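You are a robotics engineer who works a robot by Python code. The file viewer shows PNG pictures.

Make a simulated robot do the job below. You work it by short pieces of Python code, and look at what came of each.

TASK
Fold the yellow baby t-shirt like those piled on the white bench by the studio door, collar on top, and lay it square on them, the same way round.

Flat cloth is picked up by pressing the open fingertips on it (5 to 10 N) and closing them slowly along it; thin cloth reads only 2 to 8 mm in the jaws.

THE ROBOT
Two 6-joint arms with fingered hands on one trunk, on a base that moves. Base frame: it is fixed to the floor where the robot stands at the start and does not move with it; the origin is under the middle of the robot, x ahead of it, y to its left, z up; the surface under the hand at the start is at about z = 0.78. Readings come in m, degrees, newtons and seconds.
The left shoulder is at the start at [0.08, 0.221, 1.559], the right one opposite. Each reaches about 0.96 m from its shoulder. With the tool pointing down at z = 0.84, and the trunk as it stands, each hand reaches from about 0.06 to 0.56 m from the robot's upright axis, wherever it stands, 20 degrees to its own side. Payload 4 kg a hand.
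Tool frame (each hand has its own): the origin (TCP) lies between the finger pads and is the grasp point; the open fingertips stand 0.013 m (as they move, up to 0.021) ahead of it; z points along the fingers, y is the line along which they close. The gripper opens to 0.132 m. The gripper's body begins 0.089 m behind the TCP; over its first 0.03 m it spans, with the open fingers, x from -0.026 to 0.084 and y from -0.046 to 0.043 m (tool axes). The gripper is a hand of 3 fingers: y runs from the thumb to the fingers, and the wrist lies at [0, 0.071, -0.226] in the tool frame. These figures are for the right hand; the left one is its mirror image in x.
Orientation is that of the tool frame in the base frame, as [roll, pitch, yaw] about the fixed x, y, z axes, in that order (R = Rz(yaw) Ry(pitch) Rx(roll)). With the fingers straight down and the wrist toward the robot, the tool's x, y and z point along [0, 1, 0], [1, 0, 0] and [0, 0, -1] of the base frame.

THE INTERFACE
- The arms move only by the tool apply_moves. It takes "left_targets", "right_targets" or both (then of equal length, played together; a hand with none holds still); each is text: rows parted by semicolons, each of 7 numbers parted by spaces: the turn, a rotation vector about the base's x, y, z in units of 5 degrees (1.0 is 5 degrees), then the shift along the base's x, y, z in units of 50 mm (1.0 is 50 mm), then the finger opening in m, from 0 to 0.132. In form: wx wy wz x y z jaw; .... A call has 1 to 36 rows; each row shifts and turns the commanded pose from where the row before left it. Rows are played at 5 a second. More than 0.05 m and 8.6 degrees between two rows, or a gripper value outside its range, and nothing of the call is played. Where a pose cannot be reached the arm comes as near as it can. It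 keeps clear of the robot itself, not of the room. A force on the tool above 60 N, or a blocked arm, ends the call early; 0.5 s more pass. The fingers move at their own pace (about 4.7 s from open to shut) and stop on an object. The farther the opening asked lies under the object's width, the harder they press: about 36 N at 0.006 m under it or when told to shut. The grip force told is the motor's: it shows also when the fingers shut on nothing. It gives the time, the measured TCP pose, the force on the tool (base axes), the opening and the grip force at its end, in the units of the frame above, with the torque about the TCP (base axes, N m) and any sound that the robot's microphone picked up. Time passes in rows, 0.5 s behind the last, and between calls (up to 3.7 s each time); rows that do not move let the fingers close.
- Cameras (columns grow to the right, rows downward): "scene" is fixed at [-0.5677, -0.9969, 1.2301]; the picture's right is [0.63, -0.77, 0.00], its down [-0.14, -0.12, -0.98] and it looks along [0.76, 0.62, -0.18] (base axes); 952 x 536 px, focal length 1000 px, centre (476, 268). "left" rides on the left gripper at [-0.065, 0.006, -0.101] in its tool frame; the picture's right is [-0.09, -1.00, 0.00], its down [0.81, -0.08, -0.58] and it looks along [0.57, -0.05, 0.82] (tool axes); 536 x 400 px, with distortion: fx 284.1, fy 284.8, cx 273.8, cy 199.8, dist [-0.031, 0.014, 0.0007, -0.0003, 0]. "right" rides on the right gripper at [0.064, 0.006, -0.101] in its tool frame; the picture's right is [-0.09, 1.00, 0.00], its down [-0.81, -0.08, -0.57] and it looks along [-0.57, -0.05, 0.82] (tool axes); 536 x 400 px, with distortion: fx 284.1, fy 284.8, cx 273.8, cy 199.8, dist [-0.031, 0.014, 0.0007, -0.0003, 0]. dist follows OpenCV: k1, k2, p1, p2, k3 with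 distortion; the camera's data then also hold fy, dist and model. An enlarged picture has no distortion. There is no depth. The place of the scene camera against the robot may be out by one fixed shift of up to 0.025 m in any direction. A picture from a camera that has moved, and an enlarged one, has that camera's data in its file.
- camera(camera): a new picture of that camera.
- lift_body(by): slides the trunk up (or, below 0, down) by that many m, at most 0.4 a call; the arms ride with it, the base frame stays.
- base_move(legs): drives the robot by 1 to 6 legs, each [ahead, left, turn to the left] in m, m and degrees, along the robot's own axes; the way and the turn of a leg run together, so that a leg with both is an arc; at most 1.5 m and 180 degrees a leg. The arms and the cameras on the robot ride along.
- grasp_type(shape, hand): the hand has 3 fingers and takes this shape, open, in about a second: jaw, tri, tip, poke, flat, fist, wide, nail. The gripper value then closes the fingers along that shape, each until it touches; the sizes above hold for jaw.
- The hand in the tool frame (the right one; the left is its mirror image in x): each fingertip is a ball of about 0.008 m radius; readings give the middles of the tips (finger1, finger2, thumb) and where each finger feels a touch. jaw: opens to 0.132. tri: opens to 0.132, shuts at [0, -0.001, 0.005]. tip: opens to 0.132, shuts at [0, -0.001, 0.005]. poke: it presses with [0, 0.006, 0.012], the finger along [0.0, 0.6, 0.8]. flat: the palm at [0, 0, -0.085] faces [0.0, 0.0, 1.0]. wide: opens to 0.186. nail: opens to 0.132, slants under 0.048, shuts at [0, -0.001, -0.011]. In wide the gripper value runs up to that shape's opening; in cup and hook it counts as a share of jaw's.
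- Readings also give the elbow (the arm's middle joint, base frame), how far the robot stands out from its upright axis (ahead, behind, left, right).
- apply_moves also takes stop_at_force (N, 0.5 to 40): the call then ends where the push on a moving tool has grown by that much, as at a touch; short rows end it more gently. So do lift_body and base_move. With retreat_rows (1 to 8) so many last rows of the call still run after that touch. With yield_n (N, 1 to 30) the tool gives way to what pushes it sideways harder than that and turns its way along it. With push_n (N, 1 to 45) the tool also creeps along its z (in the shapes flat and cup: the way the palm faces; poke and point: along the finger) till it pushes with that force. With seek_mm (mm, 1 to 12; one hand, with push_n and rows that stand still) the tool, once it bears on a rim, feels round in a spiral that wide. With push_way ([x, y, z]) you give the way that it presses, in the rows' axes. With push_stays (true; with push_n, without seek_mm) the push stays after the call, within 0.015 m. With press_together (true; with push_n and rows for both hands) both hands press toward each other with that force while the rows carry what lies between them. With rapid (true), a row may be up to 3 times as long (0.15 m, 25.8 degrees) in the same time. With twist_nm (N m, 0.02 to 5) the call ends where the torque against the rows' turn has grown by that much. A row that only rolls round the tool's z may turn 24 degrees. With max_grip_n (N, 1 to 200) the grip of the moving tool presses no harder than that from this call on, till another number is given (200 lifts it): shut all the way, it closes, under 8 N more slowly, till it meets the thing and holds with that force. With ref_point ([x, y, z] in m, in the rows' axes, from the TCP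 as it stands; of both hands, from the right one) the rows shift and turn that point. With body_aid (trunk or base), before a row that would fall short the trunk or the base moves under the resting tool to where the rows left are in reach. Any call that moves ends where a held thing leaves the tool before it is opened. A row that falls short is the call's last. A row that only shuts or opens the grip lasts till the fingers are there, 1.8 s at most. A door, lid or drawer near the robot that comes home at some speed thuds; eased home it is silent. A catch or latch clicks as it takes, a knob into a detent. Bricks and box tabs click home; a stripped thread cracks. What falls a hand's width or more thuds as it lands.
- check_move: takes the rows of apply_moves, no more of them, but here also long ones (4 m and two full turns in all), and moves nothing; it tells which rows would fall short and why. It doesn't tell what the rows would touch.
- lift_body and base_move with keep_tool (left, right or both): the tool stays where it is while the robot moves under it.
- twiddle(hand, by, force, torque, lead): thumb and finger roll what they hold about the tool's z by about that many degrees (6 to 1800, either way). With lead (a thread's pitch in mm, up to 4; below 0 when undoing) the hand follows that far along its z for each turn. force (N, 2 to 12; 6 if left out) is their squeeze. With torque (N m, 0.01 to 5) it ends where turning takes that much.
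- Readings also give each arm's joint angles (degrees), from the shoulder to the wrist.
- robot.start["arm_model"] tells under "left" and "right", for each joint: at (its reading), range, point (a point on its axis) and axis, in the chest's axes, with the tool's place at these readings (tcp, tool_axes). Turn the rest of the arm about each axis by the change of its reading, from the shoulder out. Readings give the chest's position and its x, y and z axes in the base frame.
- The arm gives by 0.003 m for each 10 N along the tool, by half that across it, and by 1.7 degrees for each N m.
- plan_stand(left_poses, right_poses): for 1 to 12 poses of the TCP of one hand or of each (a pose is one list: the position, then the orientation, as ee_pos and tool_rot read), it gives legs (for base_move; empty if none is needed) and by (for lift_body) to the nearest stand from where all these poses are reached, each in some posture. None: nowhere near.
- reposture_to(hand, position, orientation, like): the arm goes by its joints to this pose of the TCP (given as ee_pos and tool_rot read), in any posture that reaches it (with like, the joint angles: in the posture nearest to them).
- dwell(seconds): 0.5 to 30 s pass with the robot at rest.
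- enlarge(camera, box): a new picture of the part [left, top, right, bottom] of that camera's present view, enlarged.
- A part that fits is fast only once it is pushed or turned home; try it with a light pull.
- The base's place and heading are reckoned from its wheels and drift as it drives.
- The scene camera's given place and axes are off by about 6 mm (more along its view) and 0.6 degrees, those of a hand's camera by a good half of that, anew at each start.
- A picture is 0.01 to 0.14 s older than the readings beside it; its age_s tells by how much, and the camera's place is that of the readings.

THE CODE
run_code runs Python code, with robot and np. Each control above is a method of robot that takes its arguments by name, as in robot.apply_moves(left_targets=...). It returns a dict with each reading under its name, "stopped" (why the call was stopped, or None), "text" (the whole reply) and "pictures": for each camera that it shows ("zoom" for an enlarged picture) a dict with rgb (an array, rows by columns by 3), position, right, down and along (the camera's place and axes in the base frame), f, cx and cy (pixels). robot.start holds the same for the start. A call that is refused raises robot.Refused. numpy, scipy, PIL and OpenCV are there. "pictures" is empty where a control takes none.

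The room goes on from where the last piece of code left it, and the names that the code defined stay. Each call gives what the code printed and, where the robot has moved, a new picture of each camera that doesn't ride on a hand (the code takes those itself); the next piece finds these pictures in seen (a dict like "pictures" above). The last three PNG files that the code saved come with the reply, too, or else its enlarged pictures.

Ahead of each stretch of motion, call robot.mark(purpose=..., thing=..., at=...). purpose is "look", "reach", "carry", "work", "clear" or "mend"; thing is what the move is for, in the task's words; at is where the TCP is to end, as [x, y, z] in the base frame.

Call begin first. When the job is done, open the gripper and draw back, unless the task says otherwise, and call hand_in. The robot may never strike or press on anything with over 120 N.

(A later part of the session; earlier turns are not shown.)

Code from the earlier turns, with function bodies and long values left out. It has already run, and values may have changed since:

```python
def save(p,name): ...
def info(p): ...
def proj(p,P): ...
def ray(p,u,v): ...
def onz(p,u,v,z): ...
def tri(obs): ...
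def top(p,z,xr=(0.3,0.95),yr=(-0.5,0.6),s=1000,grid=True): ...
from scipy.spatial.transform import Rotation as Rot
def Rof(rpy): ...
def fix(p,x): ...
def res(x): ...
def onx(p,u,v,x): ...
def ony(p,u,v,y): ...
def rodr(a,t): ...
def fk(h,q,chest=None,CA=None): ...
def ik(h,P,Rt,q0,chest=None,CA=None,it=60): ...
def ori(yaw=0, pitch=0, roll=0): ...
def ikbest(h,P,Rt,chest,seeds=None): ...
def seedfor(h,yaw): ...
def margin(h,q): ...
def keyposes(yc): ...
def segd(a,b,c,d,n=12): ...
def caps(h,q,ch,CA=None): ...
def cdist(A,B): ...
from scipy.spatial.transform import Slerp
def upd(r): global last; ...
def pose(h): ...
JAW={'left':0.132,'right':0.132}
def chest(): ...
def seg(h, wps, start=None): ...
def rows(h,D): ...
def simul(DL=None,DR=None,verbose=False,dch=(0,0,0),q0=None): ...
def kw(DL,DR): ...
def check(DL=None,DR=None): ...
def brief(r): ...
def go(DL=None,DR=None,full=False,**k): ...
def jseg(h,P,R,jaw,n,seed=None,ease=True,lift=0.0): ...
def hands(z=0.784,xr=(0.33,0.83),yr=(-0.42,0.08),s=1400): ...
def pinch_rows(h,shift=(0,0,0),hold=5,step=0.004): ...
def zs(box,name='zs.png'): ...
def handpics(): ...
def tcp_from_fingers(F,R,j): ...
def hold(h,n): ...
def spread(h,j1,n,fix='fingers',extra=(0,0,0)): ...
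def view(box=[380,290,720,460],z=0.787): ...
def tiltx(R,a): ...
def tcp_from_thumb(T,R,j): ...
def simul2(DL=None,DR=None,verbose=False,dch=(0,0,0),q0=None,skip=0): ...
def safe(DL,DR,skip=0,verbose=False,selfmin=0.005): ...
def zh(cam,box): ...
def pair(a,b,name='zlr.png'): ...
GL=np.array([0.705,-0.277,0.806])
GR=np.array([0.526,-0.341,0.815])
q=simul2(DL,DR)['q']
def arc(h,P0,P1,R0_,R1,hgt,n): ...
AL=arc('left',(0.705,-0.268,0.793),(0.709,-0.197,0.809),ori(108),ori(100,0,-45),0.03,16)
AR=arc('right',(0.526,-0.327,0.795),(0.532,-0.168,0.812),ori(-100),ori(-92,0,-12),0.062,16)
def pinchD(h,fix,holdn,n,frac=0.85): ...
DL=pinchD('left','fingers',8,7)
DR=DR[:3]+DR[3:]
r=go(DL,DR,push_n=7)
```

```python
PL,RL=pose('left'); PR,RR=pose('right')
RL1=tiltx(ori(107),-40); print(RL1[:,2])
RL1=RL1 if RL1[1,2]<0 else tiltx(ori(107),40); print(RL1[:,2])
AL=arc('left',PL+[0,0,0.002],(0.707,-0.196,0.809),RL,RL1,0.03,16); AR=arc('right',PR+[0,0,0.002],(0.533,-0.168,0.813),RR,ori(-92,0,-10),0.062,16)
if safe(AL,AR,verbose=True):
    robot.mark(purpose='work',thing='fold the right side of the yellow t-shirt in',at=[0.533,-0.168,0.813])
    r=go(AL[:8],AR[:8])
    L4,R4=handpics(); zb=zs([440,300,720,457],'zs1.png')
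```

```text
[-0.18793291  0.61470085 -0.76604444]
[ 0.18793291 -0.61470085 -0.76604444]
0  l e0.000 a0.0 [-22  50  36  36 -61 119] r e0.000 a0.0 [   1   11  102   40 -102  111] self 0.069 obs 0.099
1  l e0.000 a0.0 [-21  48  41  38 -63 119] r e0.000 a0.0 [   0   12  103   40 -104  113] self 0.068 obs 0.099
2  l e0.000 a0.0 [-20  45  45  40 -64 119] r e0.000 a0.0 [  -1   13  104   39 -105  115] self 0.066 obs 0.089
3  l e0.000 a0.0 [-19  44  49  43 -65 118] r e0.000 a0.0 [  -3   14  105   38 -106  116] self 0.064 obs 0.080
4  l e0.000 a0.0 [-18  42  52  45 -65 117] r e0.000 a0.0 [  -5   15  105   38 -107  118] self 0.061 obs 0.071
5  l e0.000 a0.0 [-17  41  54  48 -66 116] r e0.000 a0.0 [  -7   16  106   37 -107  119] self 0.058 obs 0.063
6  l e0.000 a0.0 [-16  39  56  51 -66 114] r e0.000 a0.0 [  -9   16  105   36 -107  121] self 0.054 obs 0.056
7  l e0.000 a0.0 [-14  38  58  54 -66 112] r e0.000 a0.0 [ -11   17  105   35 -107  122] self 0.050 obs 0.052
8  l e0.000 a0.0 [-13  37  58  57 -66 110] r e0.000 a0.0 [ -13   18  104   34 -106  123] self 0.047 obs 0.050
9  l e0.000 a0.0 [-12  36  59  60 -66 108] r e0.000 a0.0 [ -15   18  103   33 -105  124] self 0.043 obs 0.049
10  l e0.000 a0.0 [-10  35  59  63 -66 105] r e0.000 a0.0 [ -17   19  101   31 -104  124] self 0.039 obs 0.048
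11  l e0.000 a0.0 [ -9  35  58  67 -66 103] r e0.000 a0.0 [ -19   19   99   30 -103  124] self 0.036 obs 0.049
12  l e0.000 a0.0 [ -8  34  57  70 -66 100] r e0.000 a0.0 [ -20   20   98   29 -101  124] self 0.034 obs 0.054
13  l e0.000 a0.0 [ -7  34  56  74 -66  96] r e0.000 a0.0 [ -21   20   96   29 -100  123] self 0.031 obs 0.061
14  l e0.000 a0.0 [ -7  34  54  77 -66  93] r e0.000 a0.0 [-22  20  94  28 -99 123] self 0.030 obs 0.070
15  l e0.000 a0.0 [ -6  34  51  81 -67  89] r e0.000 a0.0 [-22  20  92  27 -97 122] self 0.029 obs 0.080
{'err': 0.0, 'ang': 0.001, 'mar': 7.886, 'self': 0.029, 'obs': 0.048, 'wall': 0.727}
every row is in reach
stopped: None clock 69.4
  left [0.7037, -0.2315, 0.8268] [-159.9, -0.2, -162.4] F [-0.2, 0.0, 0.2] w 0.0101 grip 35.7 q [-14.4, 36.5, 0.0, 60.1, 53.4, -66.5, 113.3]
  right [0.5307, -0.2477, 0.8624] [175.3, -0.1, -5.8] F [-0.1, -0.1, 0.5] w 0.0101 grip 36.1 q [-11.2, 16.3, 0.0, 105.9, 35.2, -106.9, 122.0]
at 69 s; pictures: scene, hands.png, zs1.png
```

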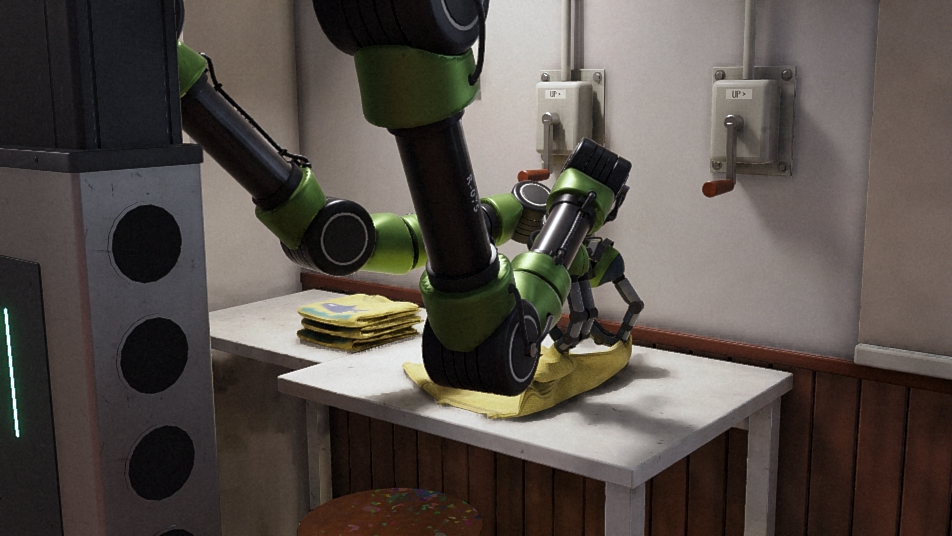

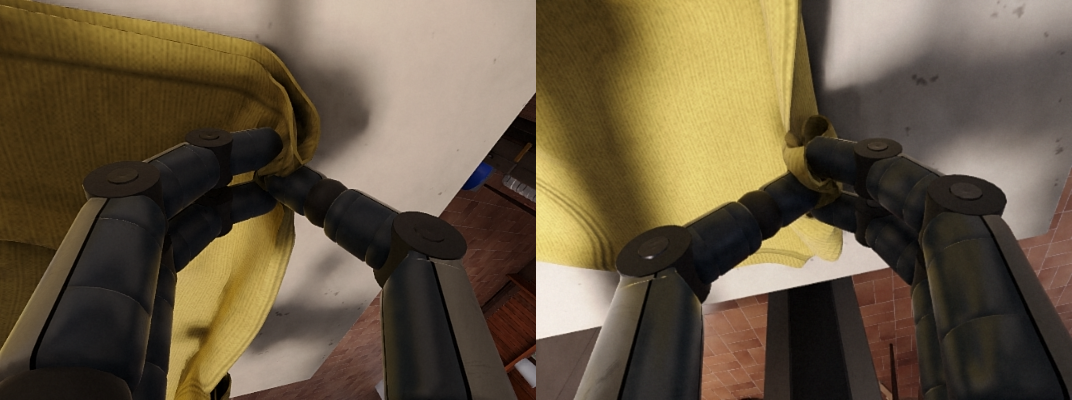

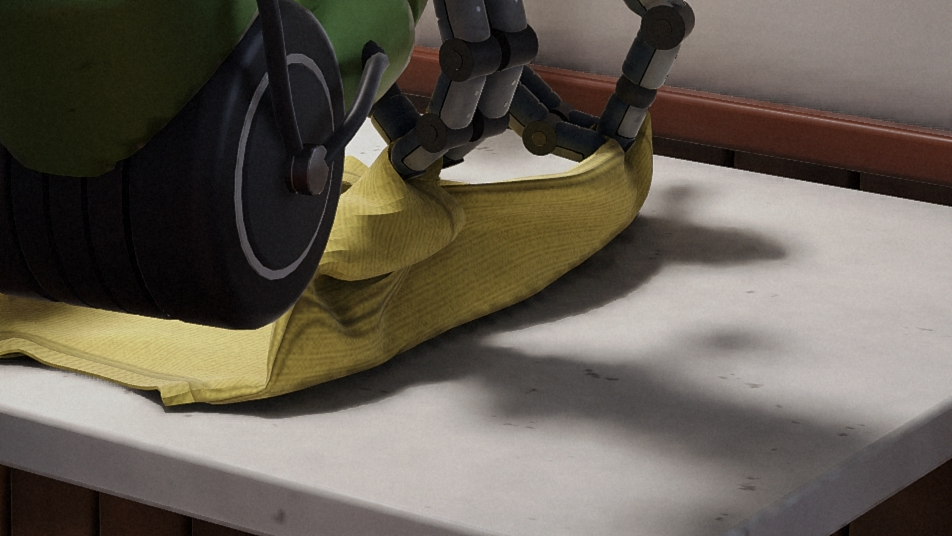

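```python
r=go(AL[8:],AR[8:])
zb=zs([400,300,700,468],'zs1.png'); L4,R4=hands(z=0.79)
```

```text
stopped: None clock 72.2
  left [0.7073, -0.1959, 0.8088] [-140.3, 0.2, -162.8] F [-0.9, 0.2, 1.0] w 0.0101 grip 35.8 q [-6.3, 31.9, 0.0, 55.2, 80.1, -66.3, 90.8]
  right [0.5325, -0.168, 0.8131] [169.7, -0.6, -2.1] F [-0.2, 0.0, 0.4] w 0.0101 grip 36.0 q [-22.9, 18.6, 0.0, 94.5, 26.7, -97.9, 122.2]
at 72 s; pictures: scene, zs1.png, hands.png, tops.png
```

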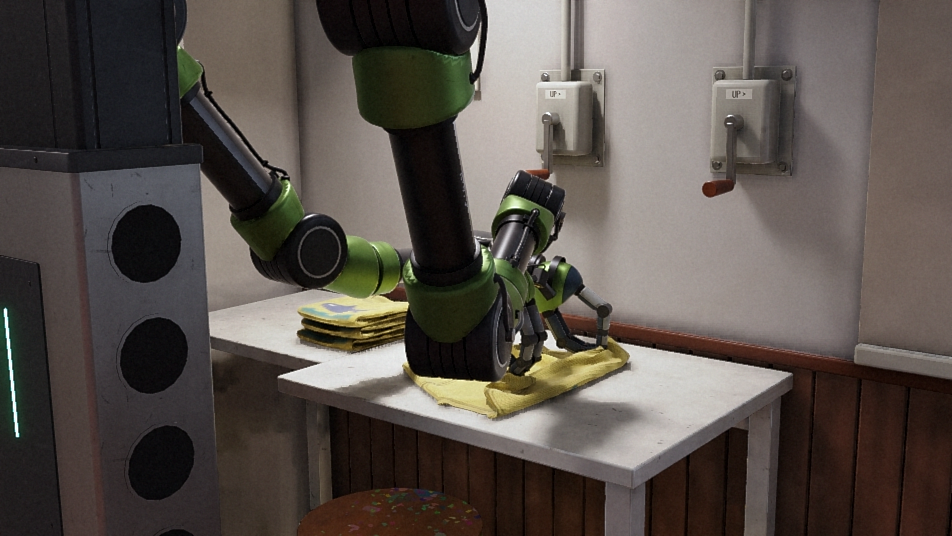

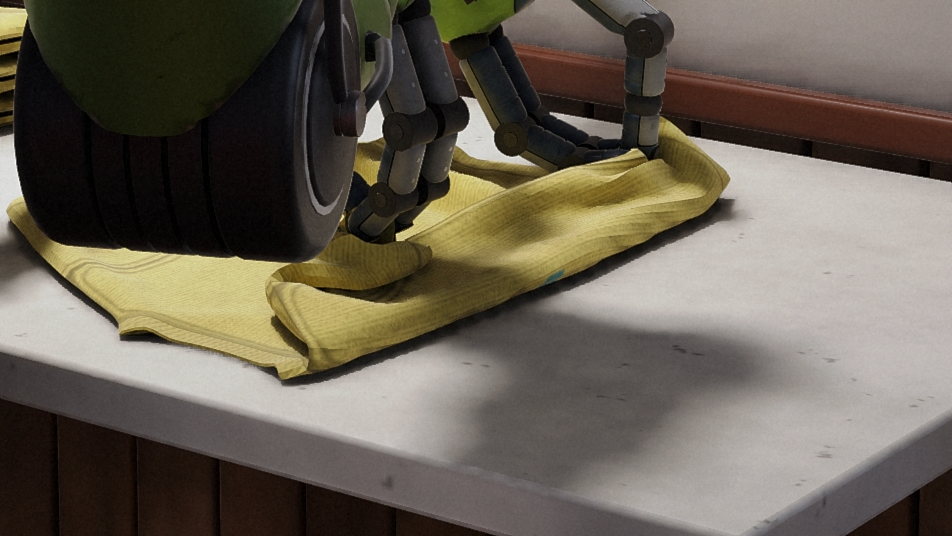

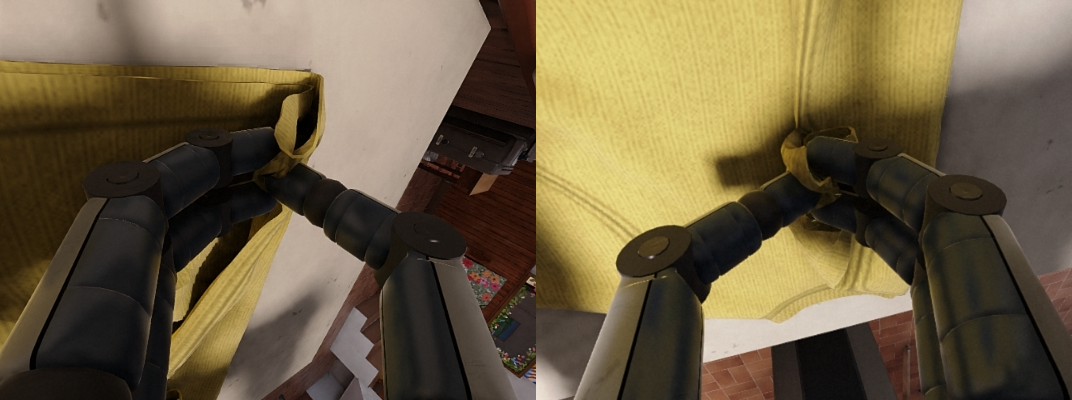

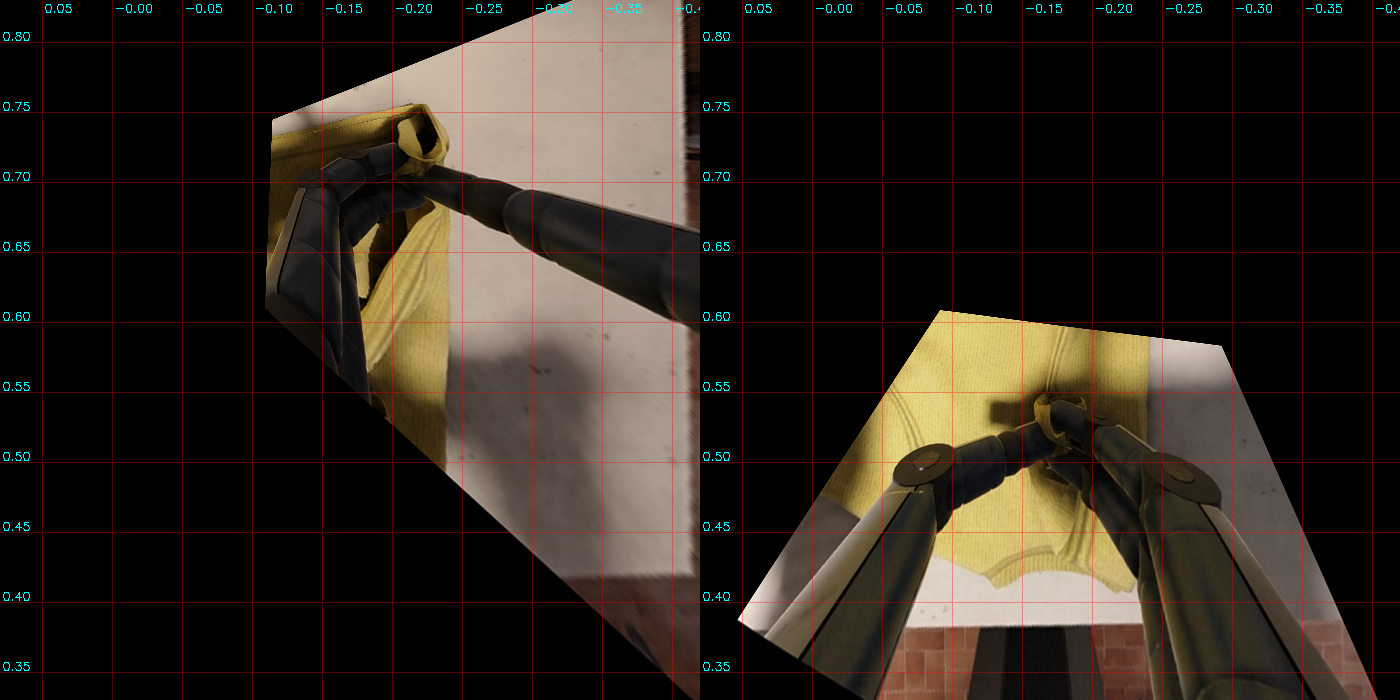

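```python
zr=zh('right',[150,170,400,350]); zr2=zh('right',[200,0,450,180]); pair(zr,zr2)
print('collar L tip',tri([(zb,120,333),(R4,241,322)]))
print('collar R tip',tri([(zb,282,379),(R4,372,297)]))
for uv in [(312,372),(400,343),(550,282),(650,235),(722,193)]: print('fold',onz(zb,*uv,0.783).round(3))
for uv in [(424,5),(414,70),(406,130)]: print('foldR',onz(R4,*uv,0.79).round(3))
for uv in [(266,5),(262,120)]: print('seam',onz(R4,*uv,0.797).round(3))
print('left armhole',[onz(R4,*uv,0.786).round(3) for uv in [(2,178),(40,203),(70,255)]])
```

```text
collar L tip (array([ 0.40270565, -0.129698  ,  0.78395462]), [np.float64(0.0004442283848149297), np.float64(0.0004442283848149469)])
collar R tip (array([ 0.39245716, -0.23084625,  0.78614461]), [np.float64(0.004196955650383075), np.float64(0.00419695565038308)])
fold [ 0.415 -0.224  0.783]
fold [ 0.467 -0.23   0.783]
fold [ 0.578 -0.232  0.783]
fold [ 0.668 -0.229  0.783]
fold [ 0.752 -0.218  0.783]
foldR [ 0.588 -0.241  0.79 ]
foldR [ 0.564 -0.24   0.79 ]
foldR [ 0.535 -0.24   0.79 ]
seam [ 0.596 -0.176  0.797]
seam [ 0.556 -0.168  0.797]
left armhole [array([ 0.549, -0.051,  0.786]), array([ 0.534, -0.058,  0.786]), array([ 0.5  , -0.054,  0.786])]
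at 72 s; pictures: zlr.png
```

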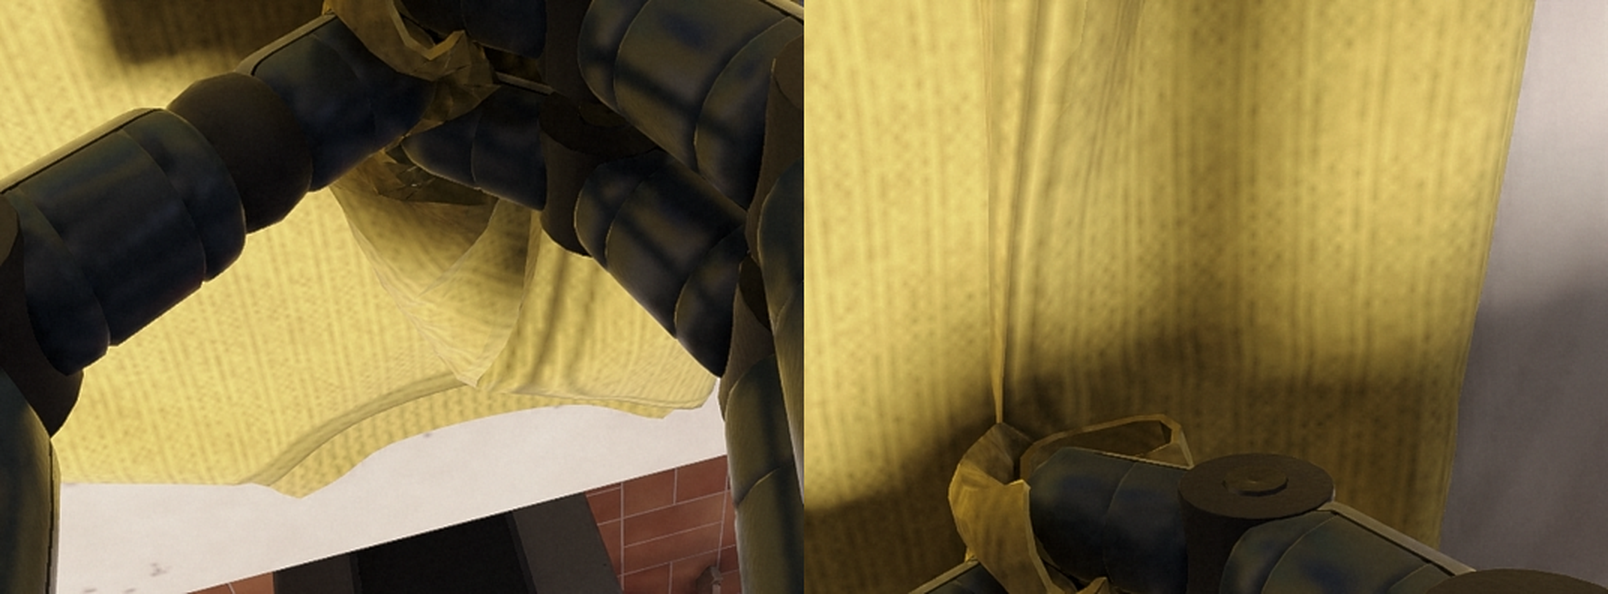

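```python
PL,RL=pose('left'); PR,RR=pose('right')
DL=seg('left',[(PL+[0,-0.006,0.002],RL,0,7)]); DR=seg('right',[((0.531,-0.19,0.826),RR,0,3),((0.529,-0.216,0.826),RR,0,4)])
if safe(DL,DR):
    r=go(DL,DR)
    zb=zs([400,300,700,468],'zs1.png'); L4,R4=hands(z=0.79)
```

```text
{'err': 0.0, 'ang': 0.0, 'mar': 12.256, 'self': 0.033, 'obs': 0.078, 'wall': 0.698}
every row is in reach
stopped: None clock 74.2
  left [0.7069, -0.2026, 0.8105] [-140.3, 0.2, -162.8] F [-0.8, 0.6, 0.2] w 0.0101 grip 35.7 q [-6.9, 31.9, 0.0, 55.4, 79.9, -65.7, 91.3]
  right [0.5296, -0.216, 0.8261] [169.8, -0.6, -2.1] F [-0.1, 0.2, 0.1] w 0.0101 grip 36.0 q [-17.6, 16.4, 0.0, 99.9, 28.4, -103.0, 119.4]
at 74 s; pictures: scene, zs1.png, hands.png, tops.png
```

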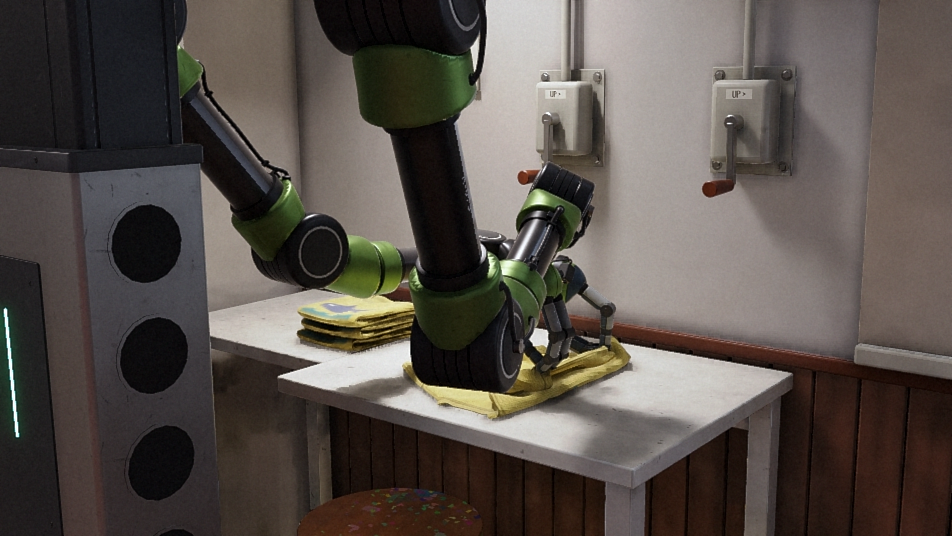

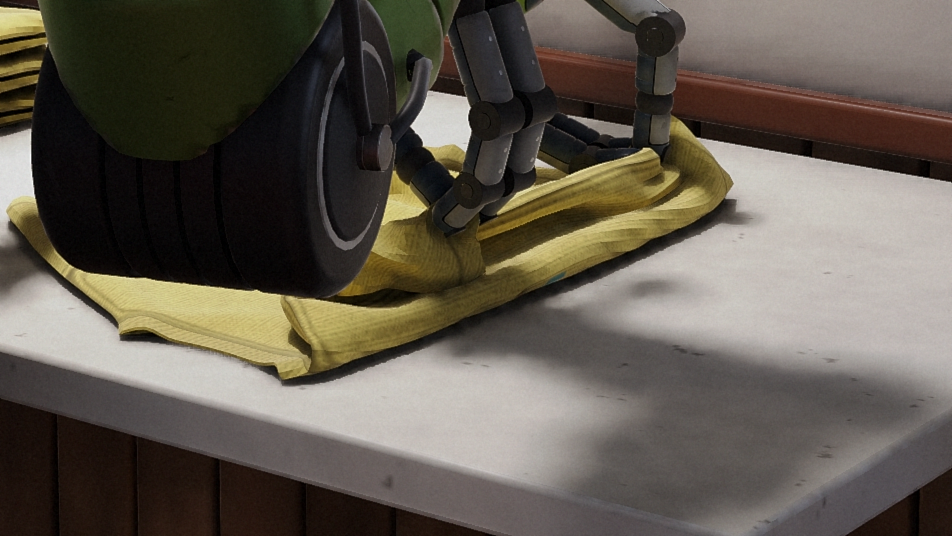

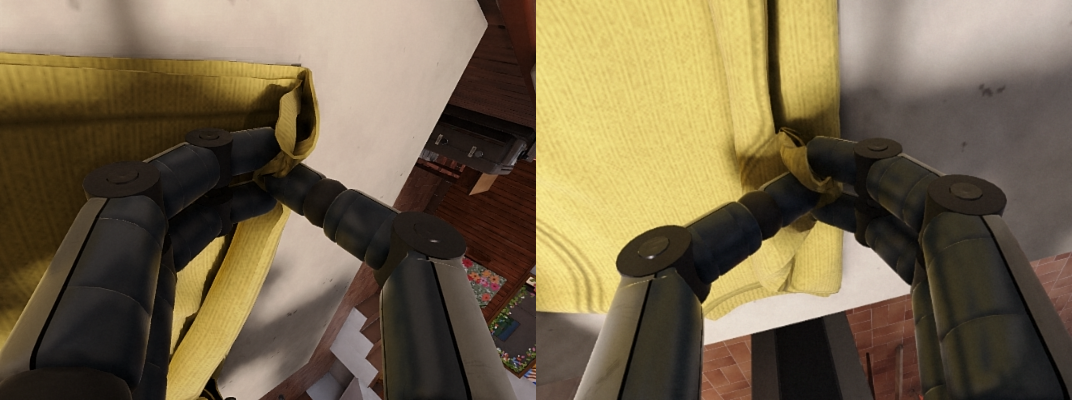

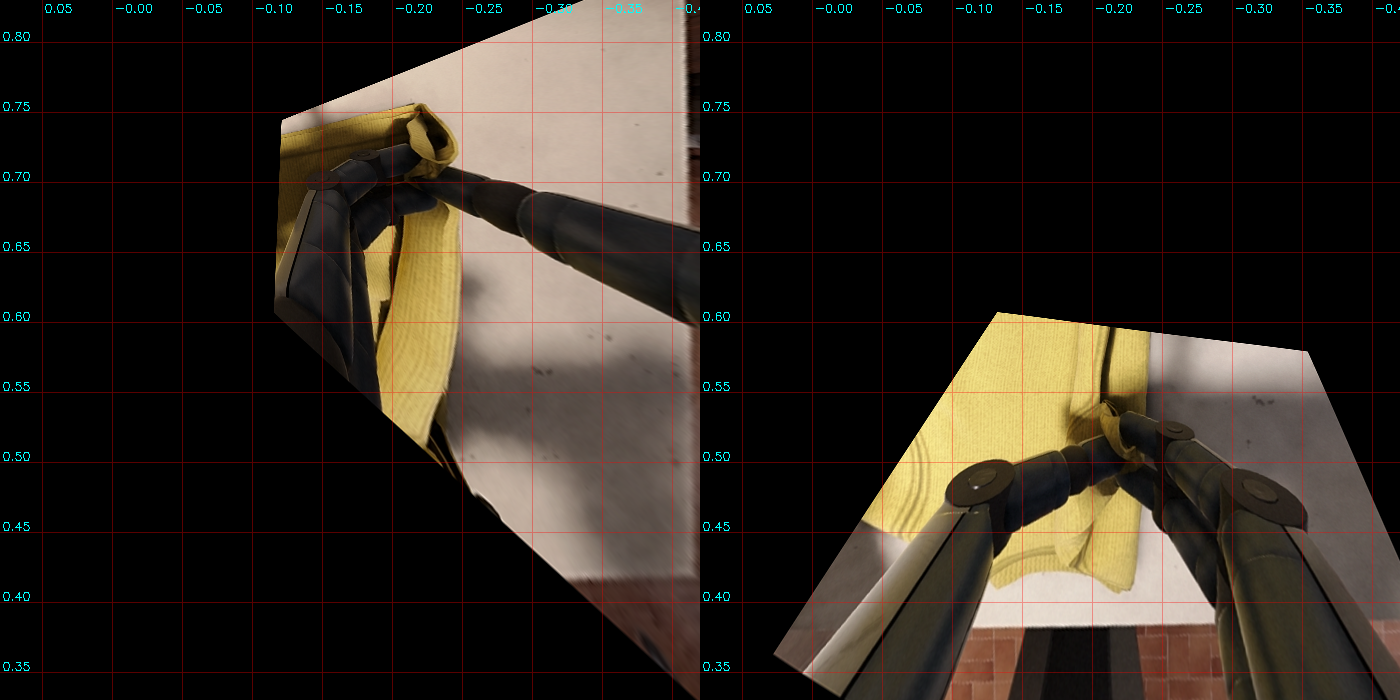

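```python
PL,RL=pose('left'); PR,RR=pose('right')
DL=seg('left',[((0.706,-0.186,0.807),RL,0,8)]); DR=seg('right',[((0.531,-0.185,0.826),RR,0,3),((0.531,-0.155,0.811),RR,0,5)])
# open: the left fingers (below) stay put, the right fingers (outer side) stay put
DL2=seg('left',[(DL[-1][0]-0.011*RL[:,1]+[0,0.004,0],RL,0.03,7)],start=DL[-1]); DR2=seg('right',[(DR[-1][0]-0.011*RR[:,1]+[0,0,0.002],RR,0.03,7)],start=DR[-1])
if safe(DL+DL2,DR+DR2):
    robot.mark(purpose='work',thing='fold the right side of the yellow t-shirt in',at=[0.531,-0.155,0.811])
    r=go(DL+DL2,DR+DR2)
    zb=zs([400,300,700,468],'zs1.png'); L4,R4=hands(z=0.795)
```

```text
{'err': 0.0, 'ang': 0.0, 'mar': 13.022, 'self': 0.025, 'obs': 0.076, 'wall': 0.699}
every row is in reach
stopped: None clock 78.0
  left [0.7093, -0.1895, 0.8147] [-140.3, 0.2, -162.8] F [-0.8, 0.2, 0.0] w 0.0306 grip 0.0 q [-5.6, 32.0, 0.0, 56.0, 79.7, -67.2, 91.7]
  right [0.5317, -0.1446, 0.8107] [169.7, -0.6, -2.1] F [-0.2, -0.5, 0.6] w 0.0292 grip 0.0 q [-25.5, 19.8, 0.0, 92.3, 25.9, -95.9, 123.8]
at 78 s; pictures: scene, zs1.png, hands.png, tops.png
```

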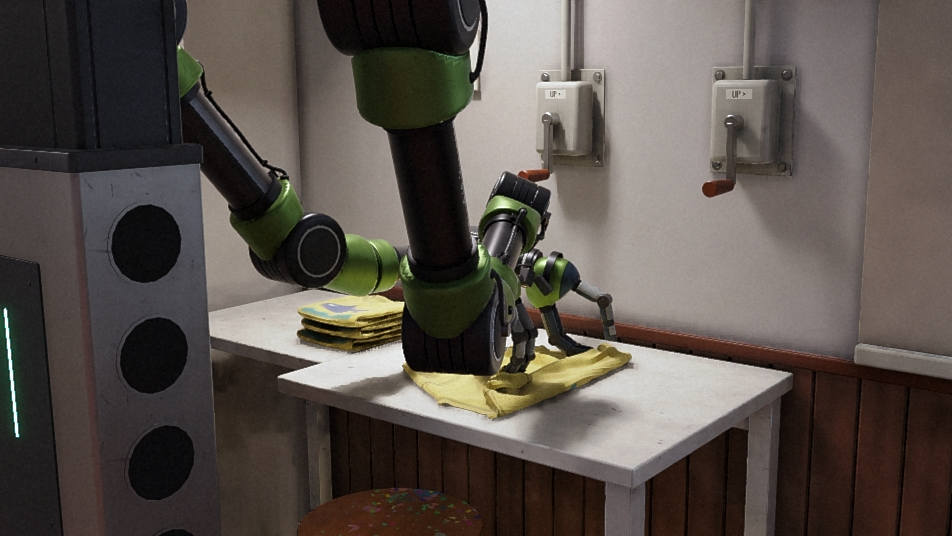

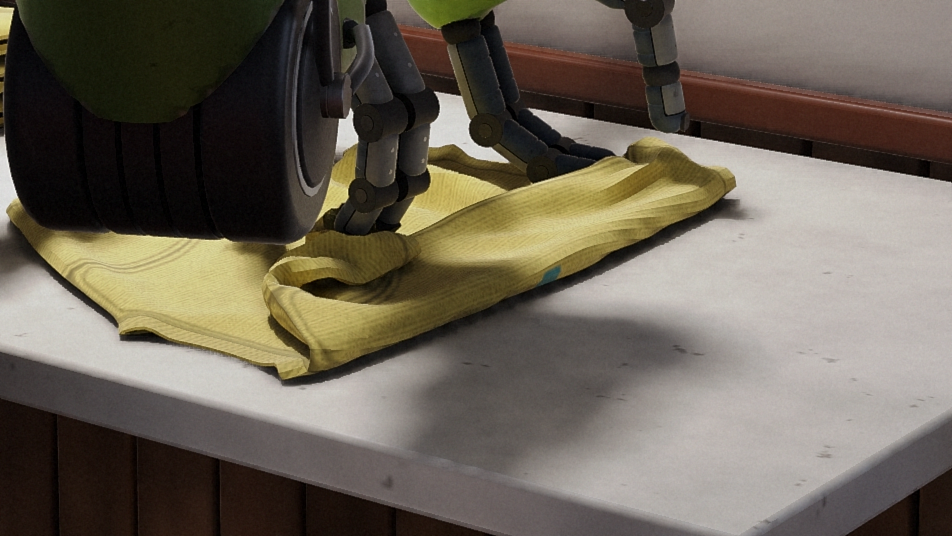

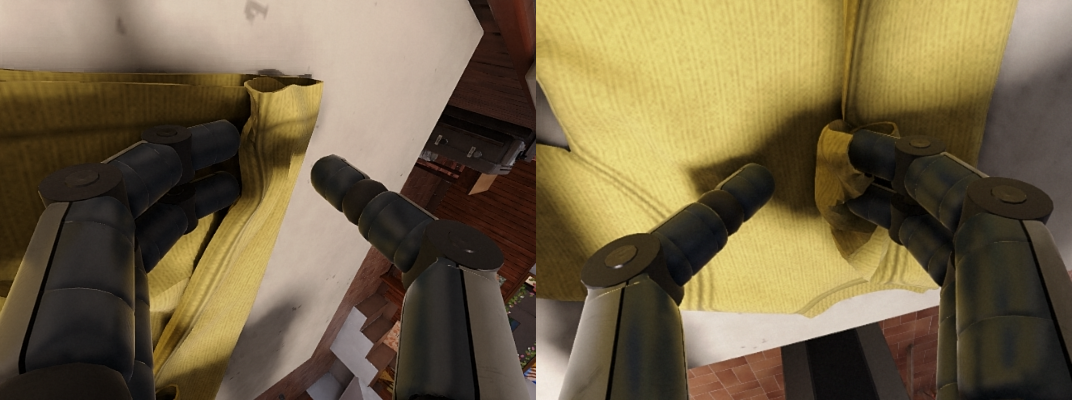

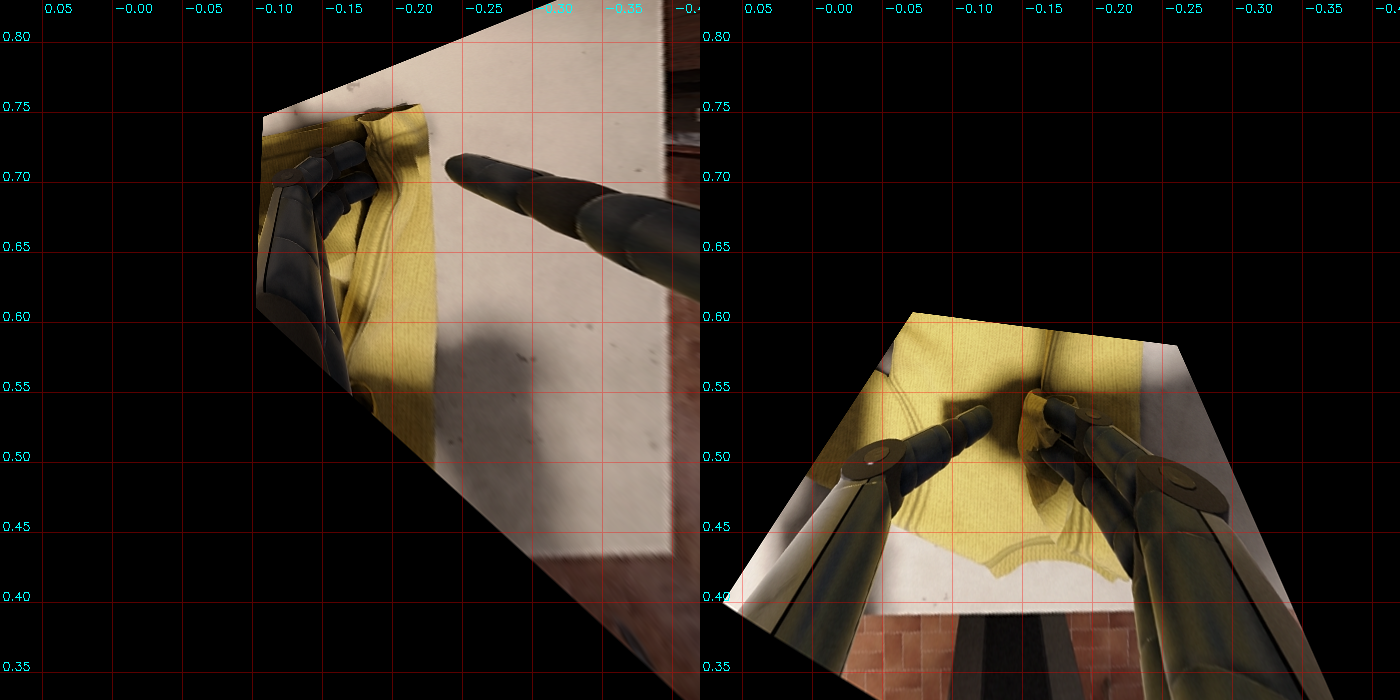

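```python
PL,RL=pose('left'); PR,RR=pose('right')
DL=seg('left',[(PL+[-0.006,0.025,0.006],RL,0.03,3),((0.675,-0.12,0.86),tiltx(ori(108),30),0.03,5)])
DR=seg('right',[(PR+[-0.011,0.034,0.0],ori(-95,0,-3),0.03,8)])
if safe(DL,DR):
    robot.mark(purpose='mend',thing='rolled right sleeve of the yellow t-shirt',at=list(DR[-1][0]))
    r=go(DL,DR)
    zb=zs([400,300,700,468],'zs1.png'); L4,R4=hands(z=0.792)
```

```text
{'err': 0.0, 'ang': 0.001, 'mar': 20.015, 'self': 0.024, 'obs': 0.066, 'wall': 0.698}
every row is in reach
stopped: None clock 80.2
  left [0.6747, -0.1202, 0.8602] [-149.8, -0.2, -162.2] F [-0.4, -0.1, 0.1] w 0.0306 grip 0.1 q [-1.0, 26.2, 0.0, 78.2, 65.7, -77.9, 110.2]
  right [0.5205, -0.112, 0.8104] [177.0, 0.1, -4.9] F [0.0, -0.4, 0.4] w 0.0292 grip 0.1 q [-26.4, 18.2, 0.0, 93.7, 31.0, -90.4, 127.5]
at 80 s; pictures: scene, zs1.png, hands.png, tops.png
```

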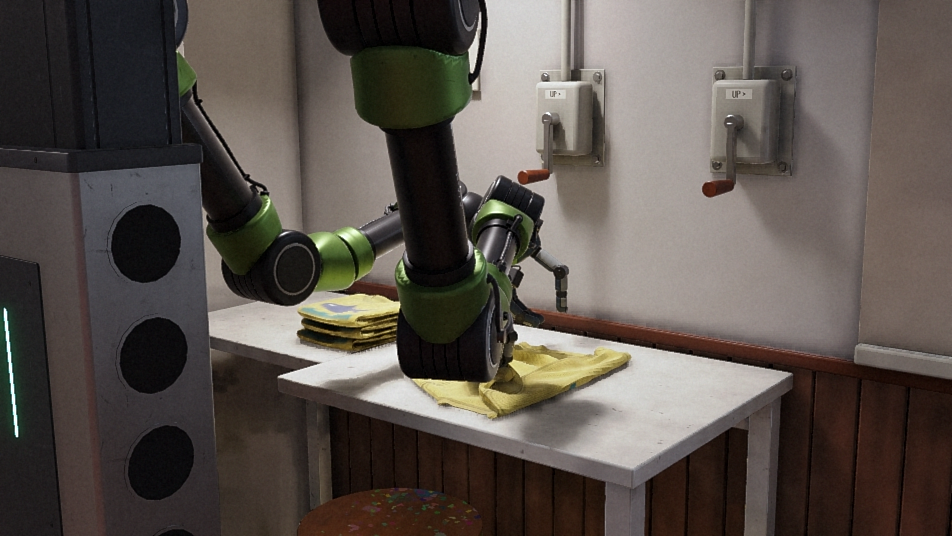

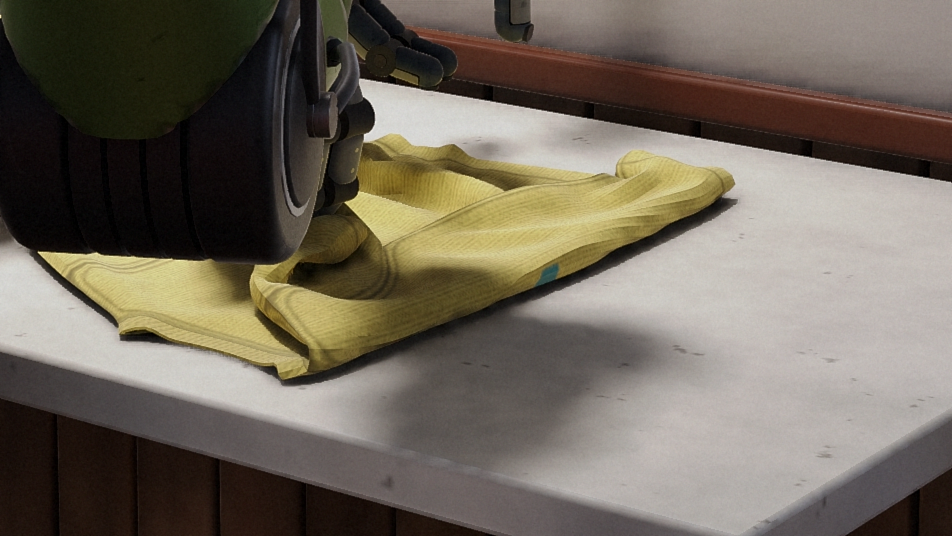

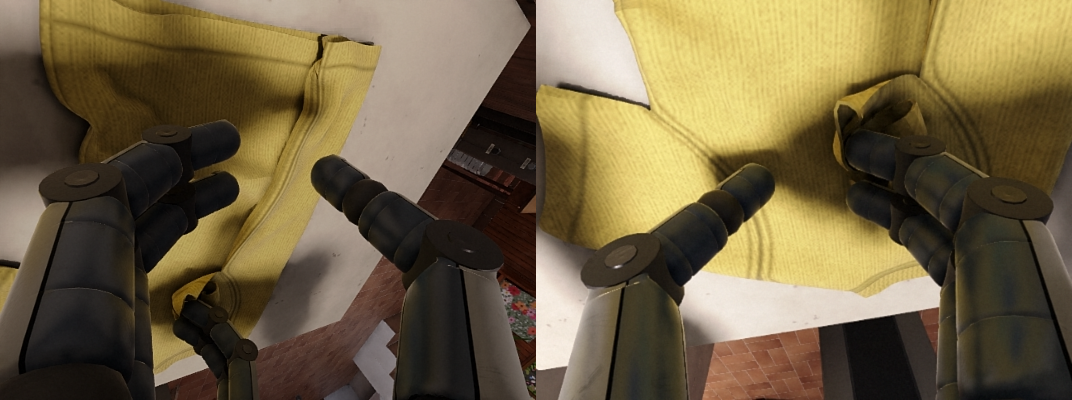

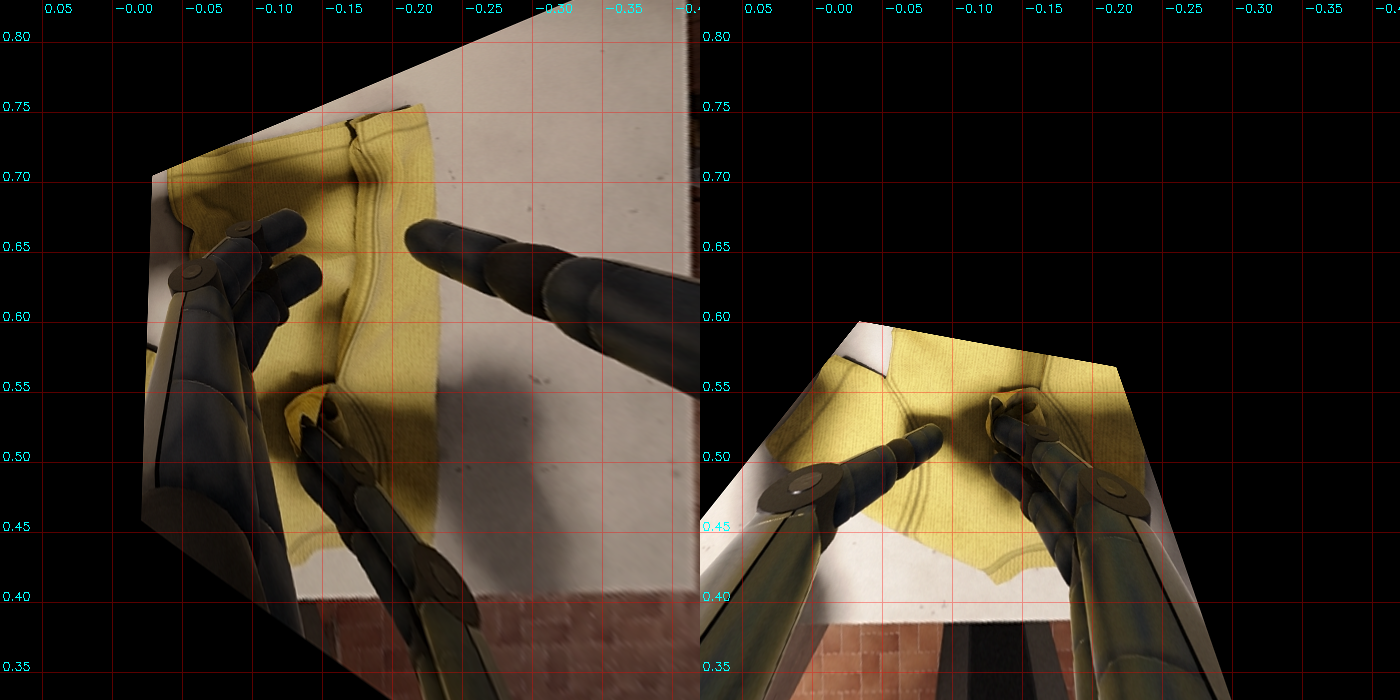

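```python
zl=zh('left',[145,255,275,355]); zr=zh('right',[275,55,455,195]); pair(zl,zr)
zc=zs([460,345,570,420],'zs1.png')
```

```text
at 80 s; pictures: zlr.png, zs1.png
```

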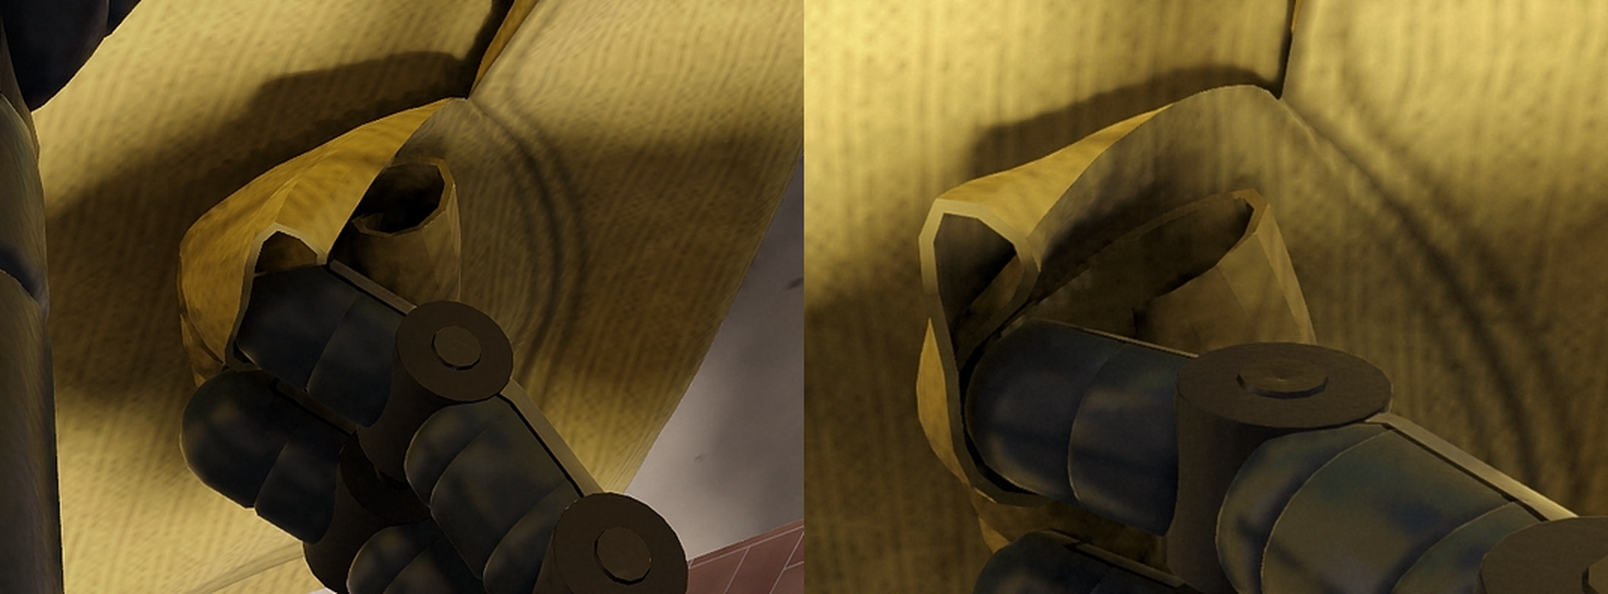

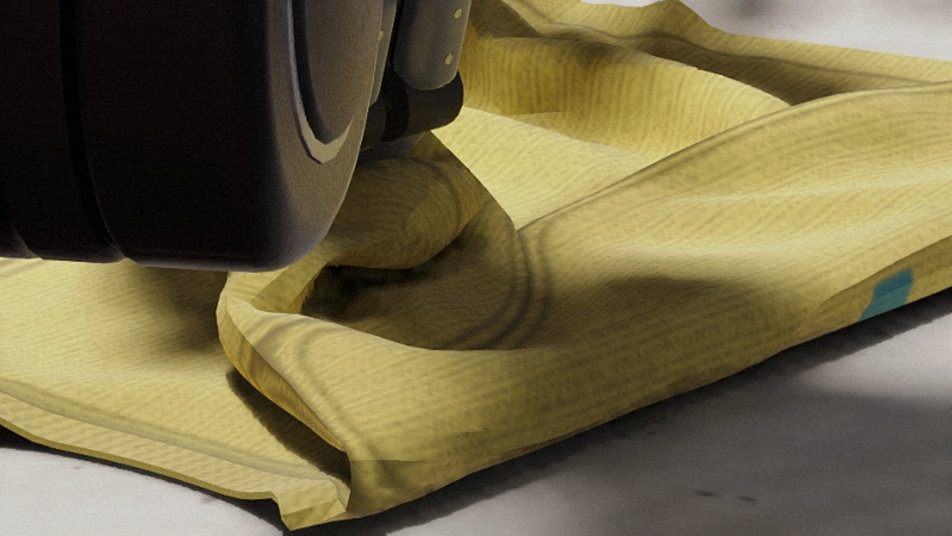

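```python
PR,RR=pose('right')
DR=seg('right',[(PR+[0,-0.006,0.012],RR,0.03,2),((0.518,-0.14,0.838),ori(-98),0.03,3),((0.518,-0.168,0.83),ori(-100),0.03,2)])
if safe(None,DR):
    r=go(None,DR)
    L4,R4=hands(z=0.798); zl=zh('left',[135,245,295,365]); zr=zh('right',[185,45,425,225]); pair(zl,zr); zc=zs([440,335,600,425],'zs1.png')
```

```text
{'err': 0.0, 'ang': 0.0, 'mar': 21.86, 'self': 0.021, 'obs': 0.067, 'wall': 0.566}
every row is in reach
stopped: None clock 82.2
  left [0.6748, -0.1203, 0.8603] [-149.7, -0.2, -162.3] F [-0.6, 0.0, 0.0] w 0.0306 grip 0.1 q [-1.0, 26.2, 0.0, 78.1, 65.8, -77.9, 110.2]
  right [0.5175, -0.1678, 0.8305] [-179.9, 0.0, -9.9] F [0.2, 0.1, 0.3] w 0.0292 grip 0.0 q [-19.3, 13.7, 0.0, 102.9, 34.1, -93.4, 128.6]
at 82 s; pictures: scene, tops.png, zlr.png, zs1.png
```

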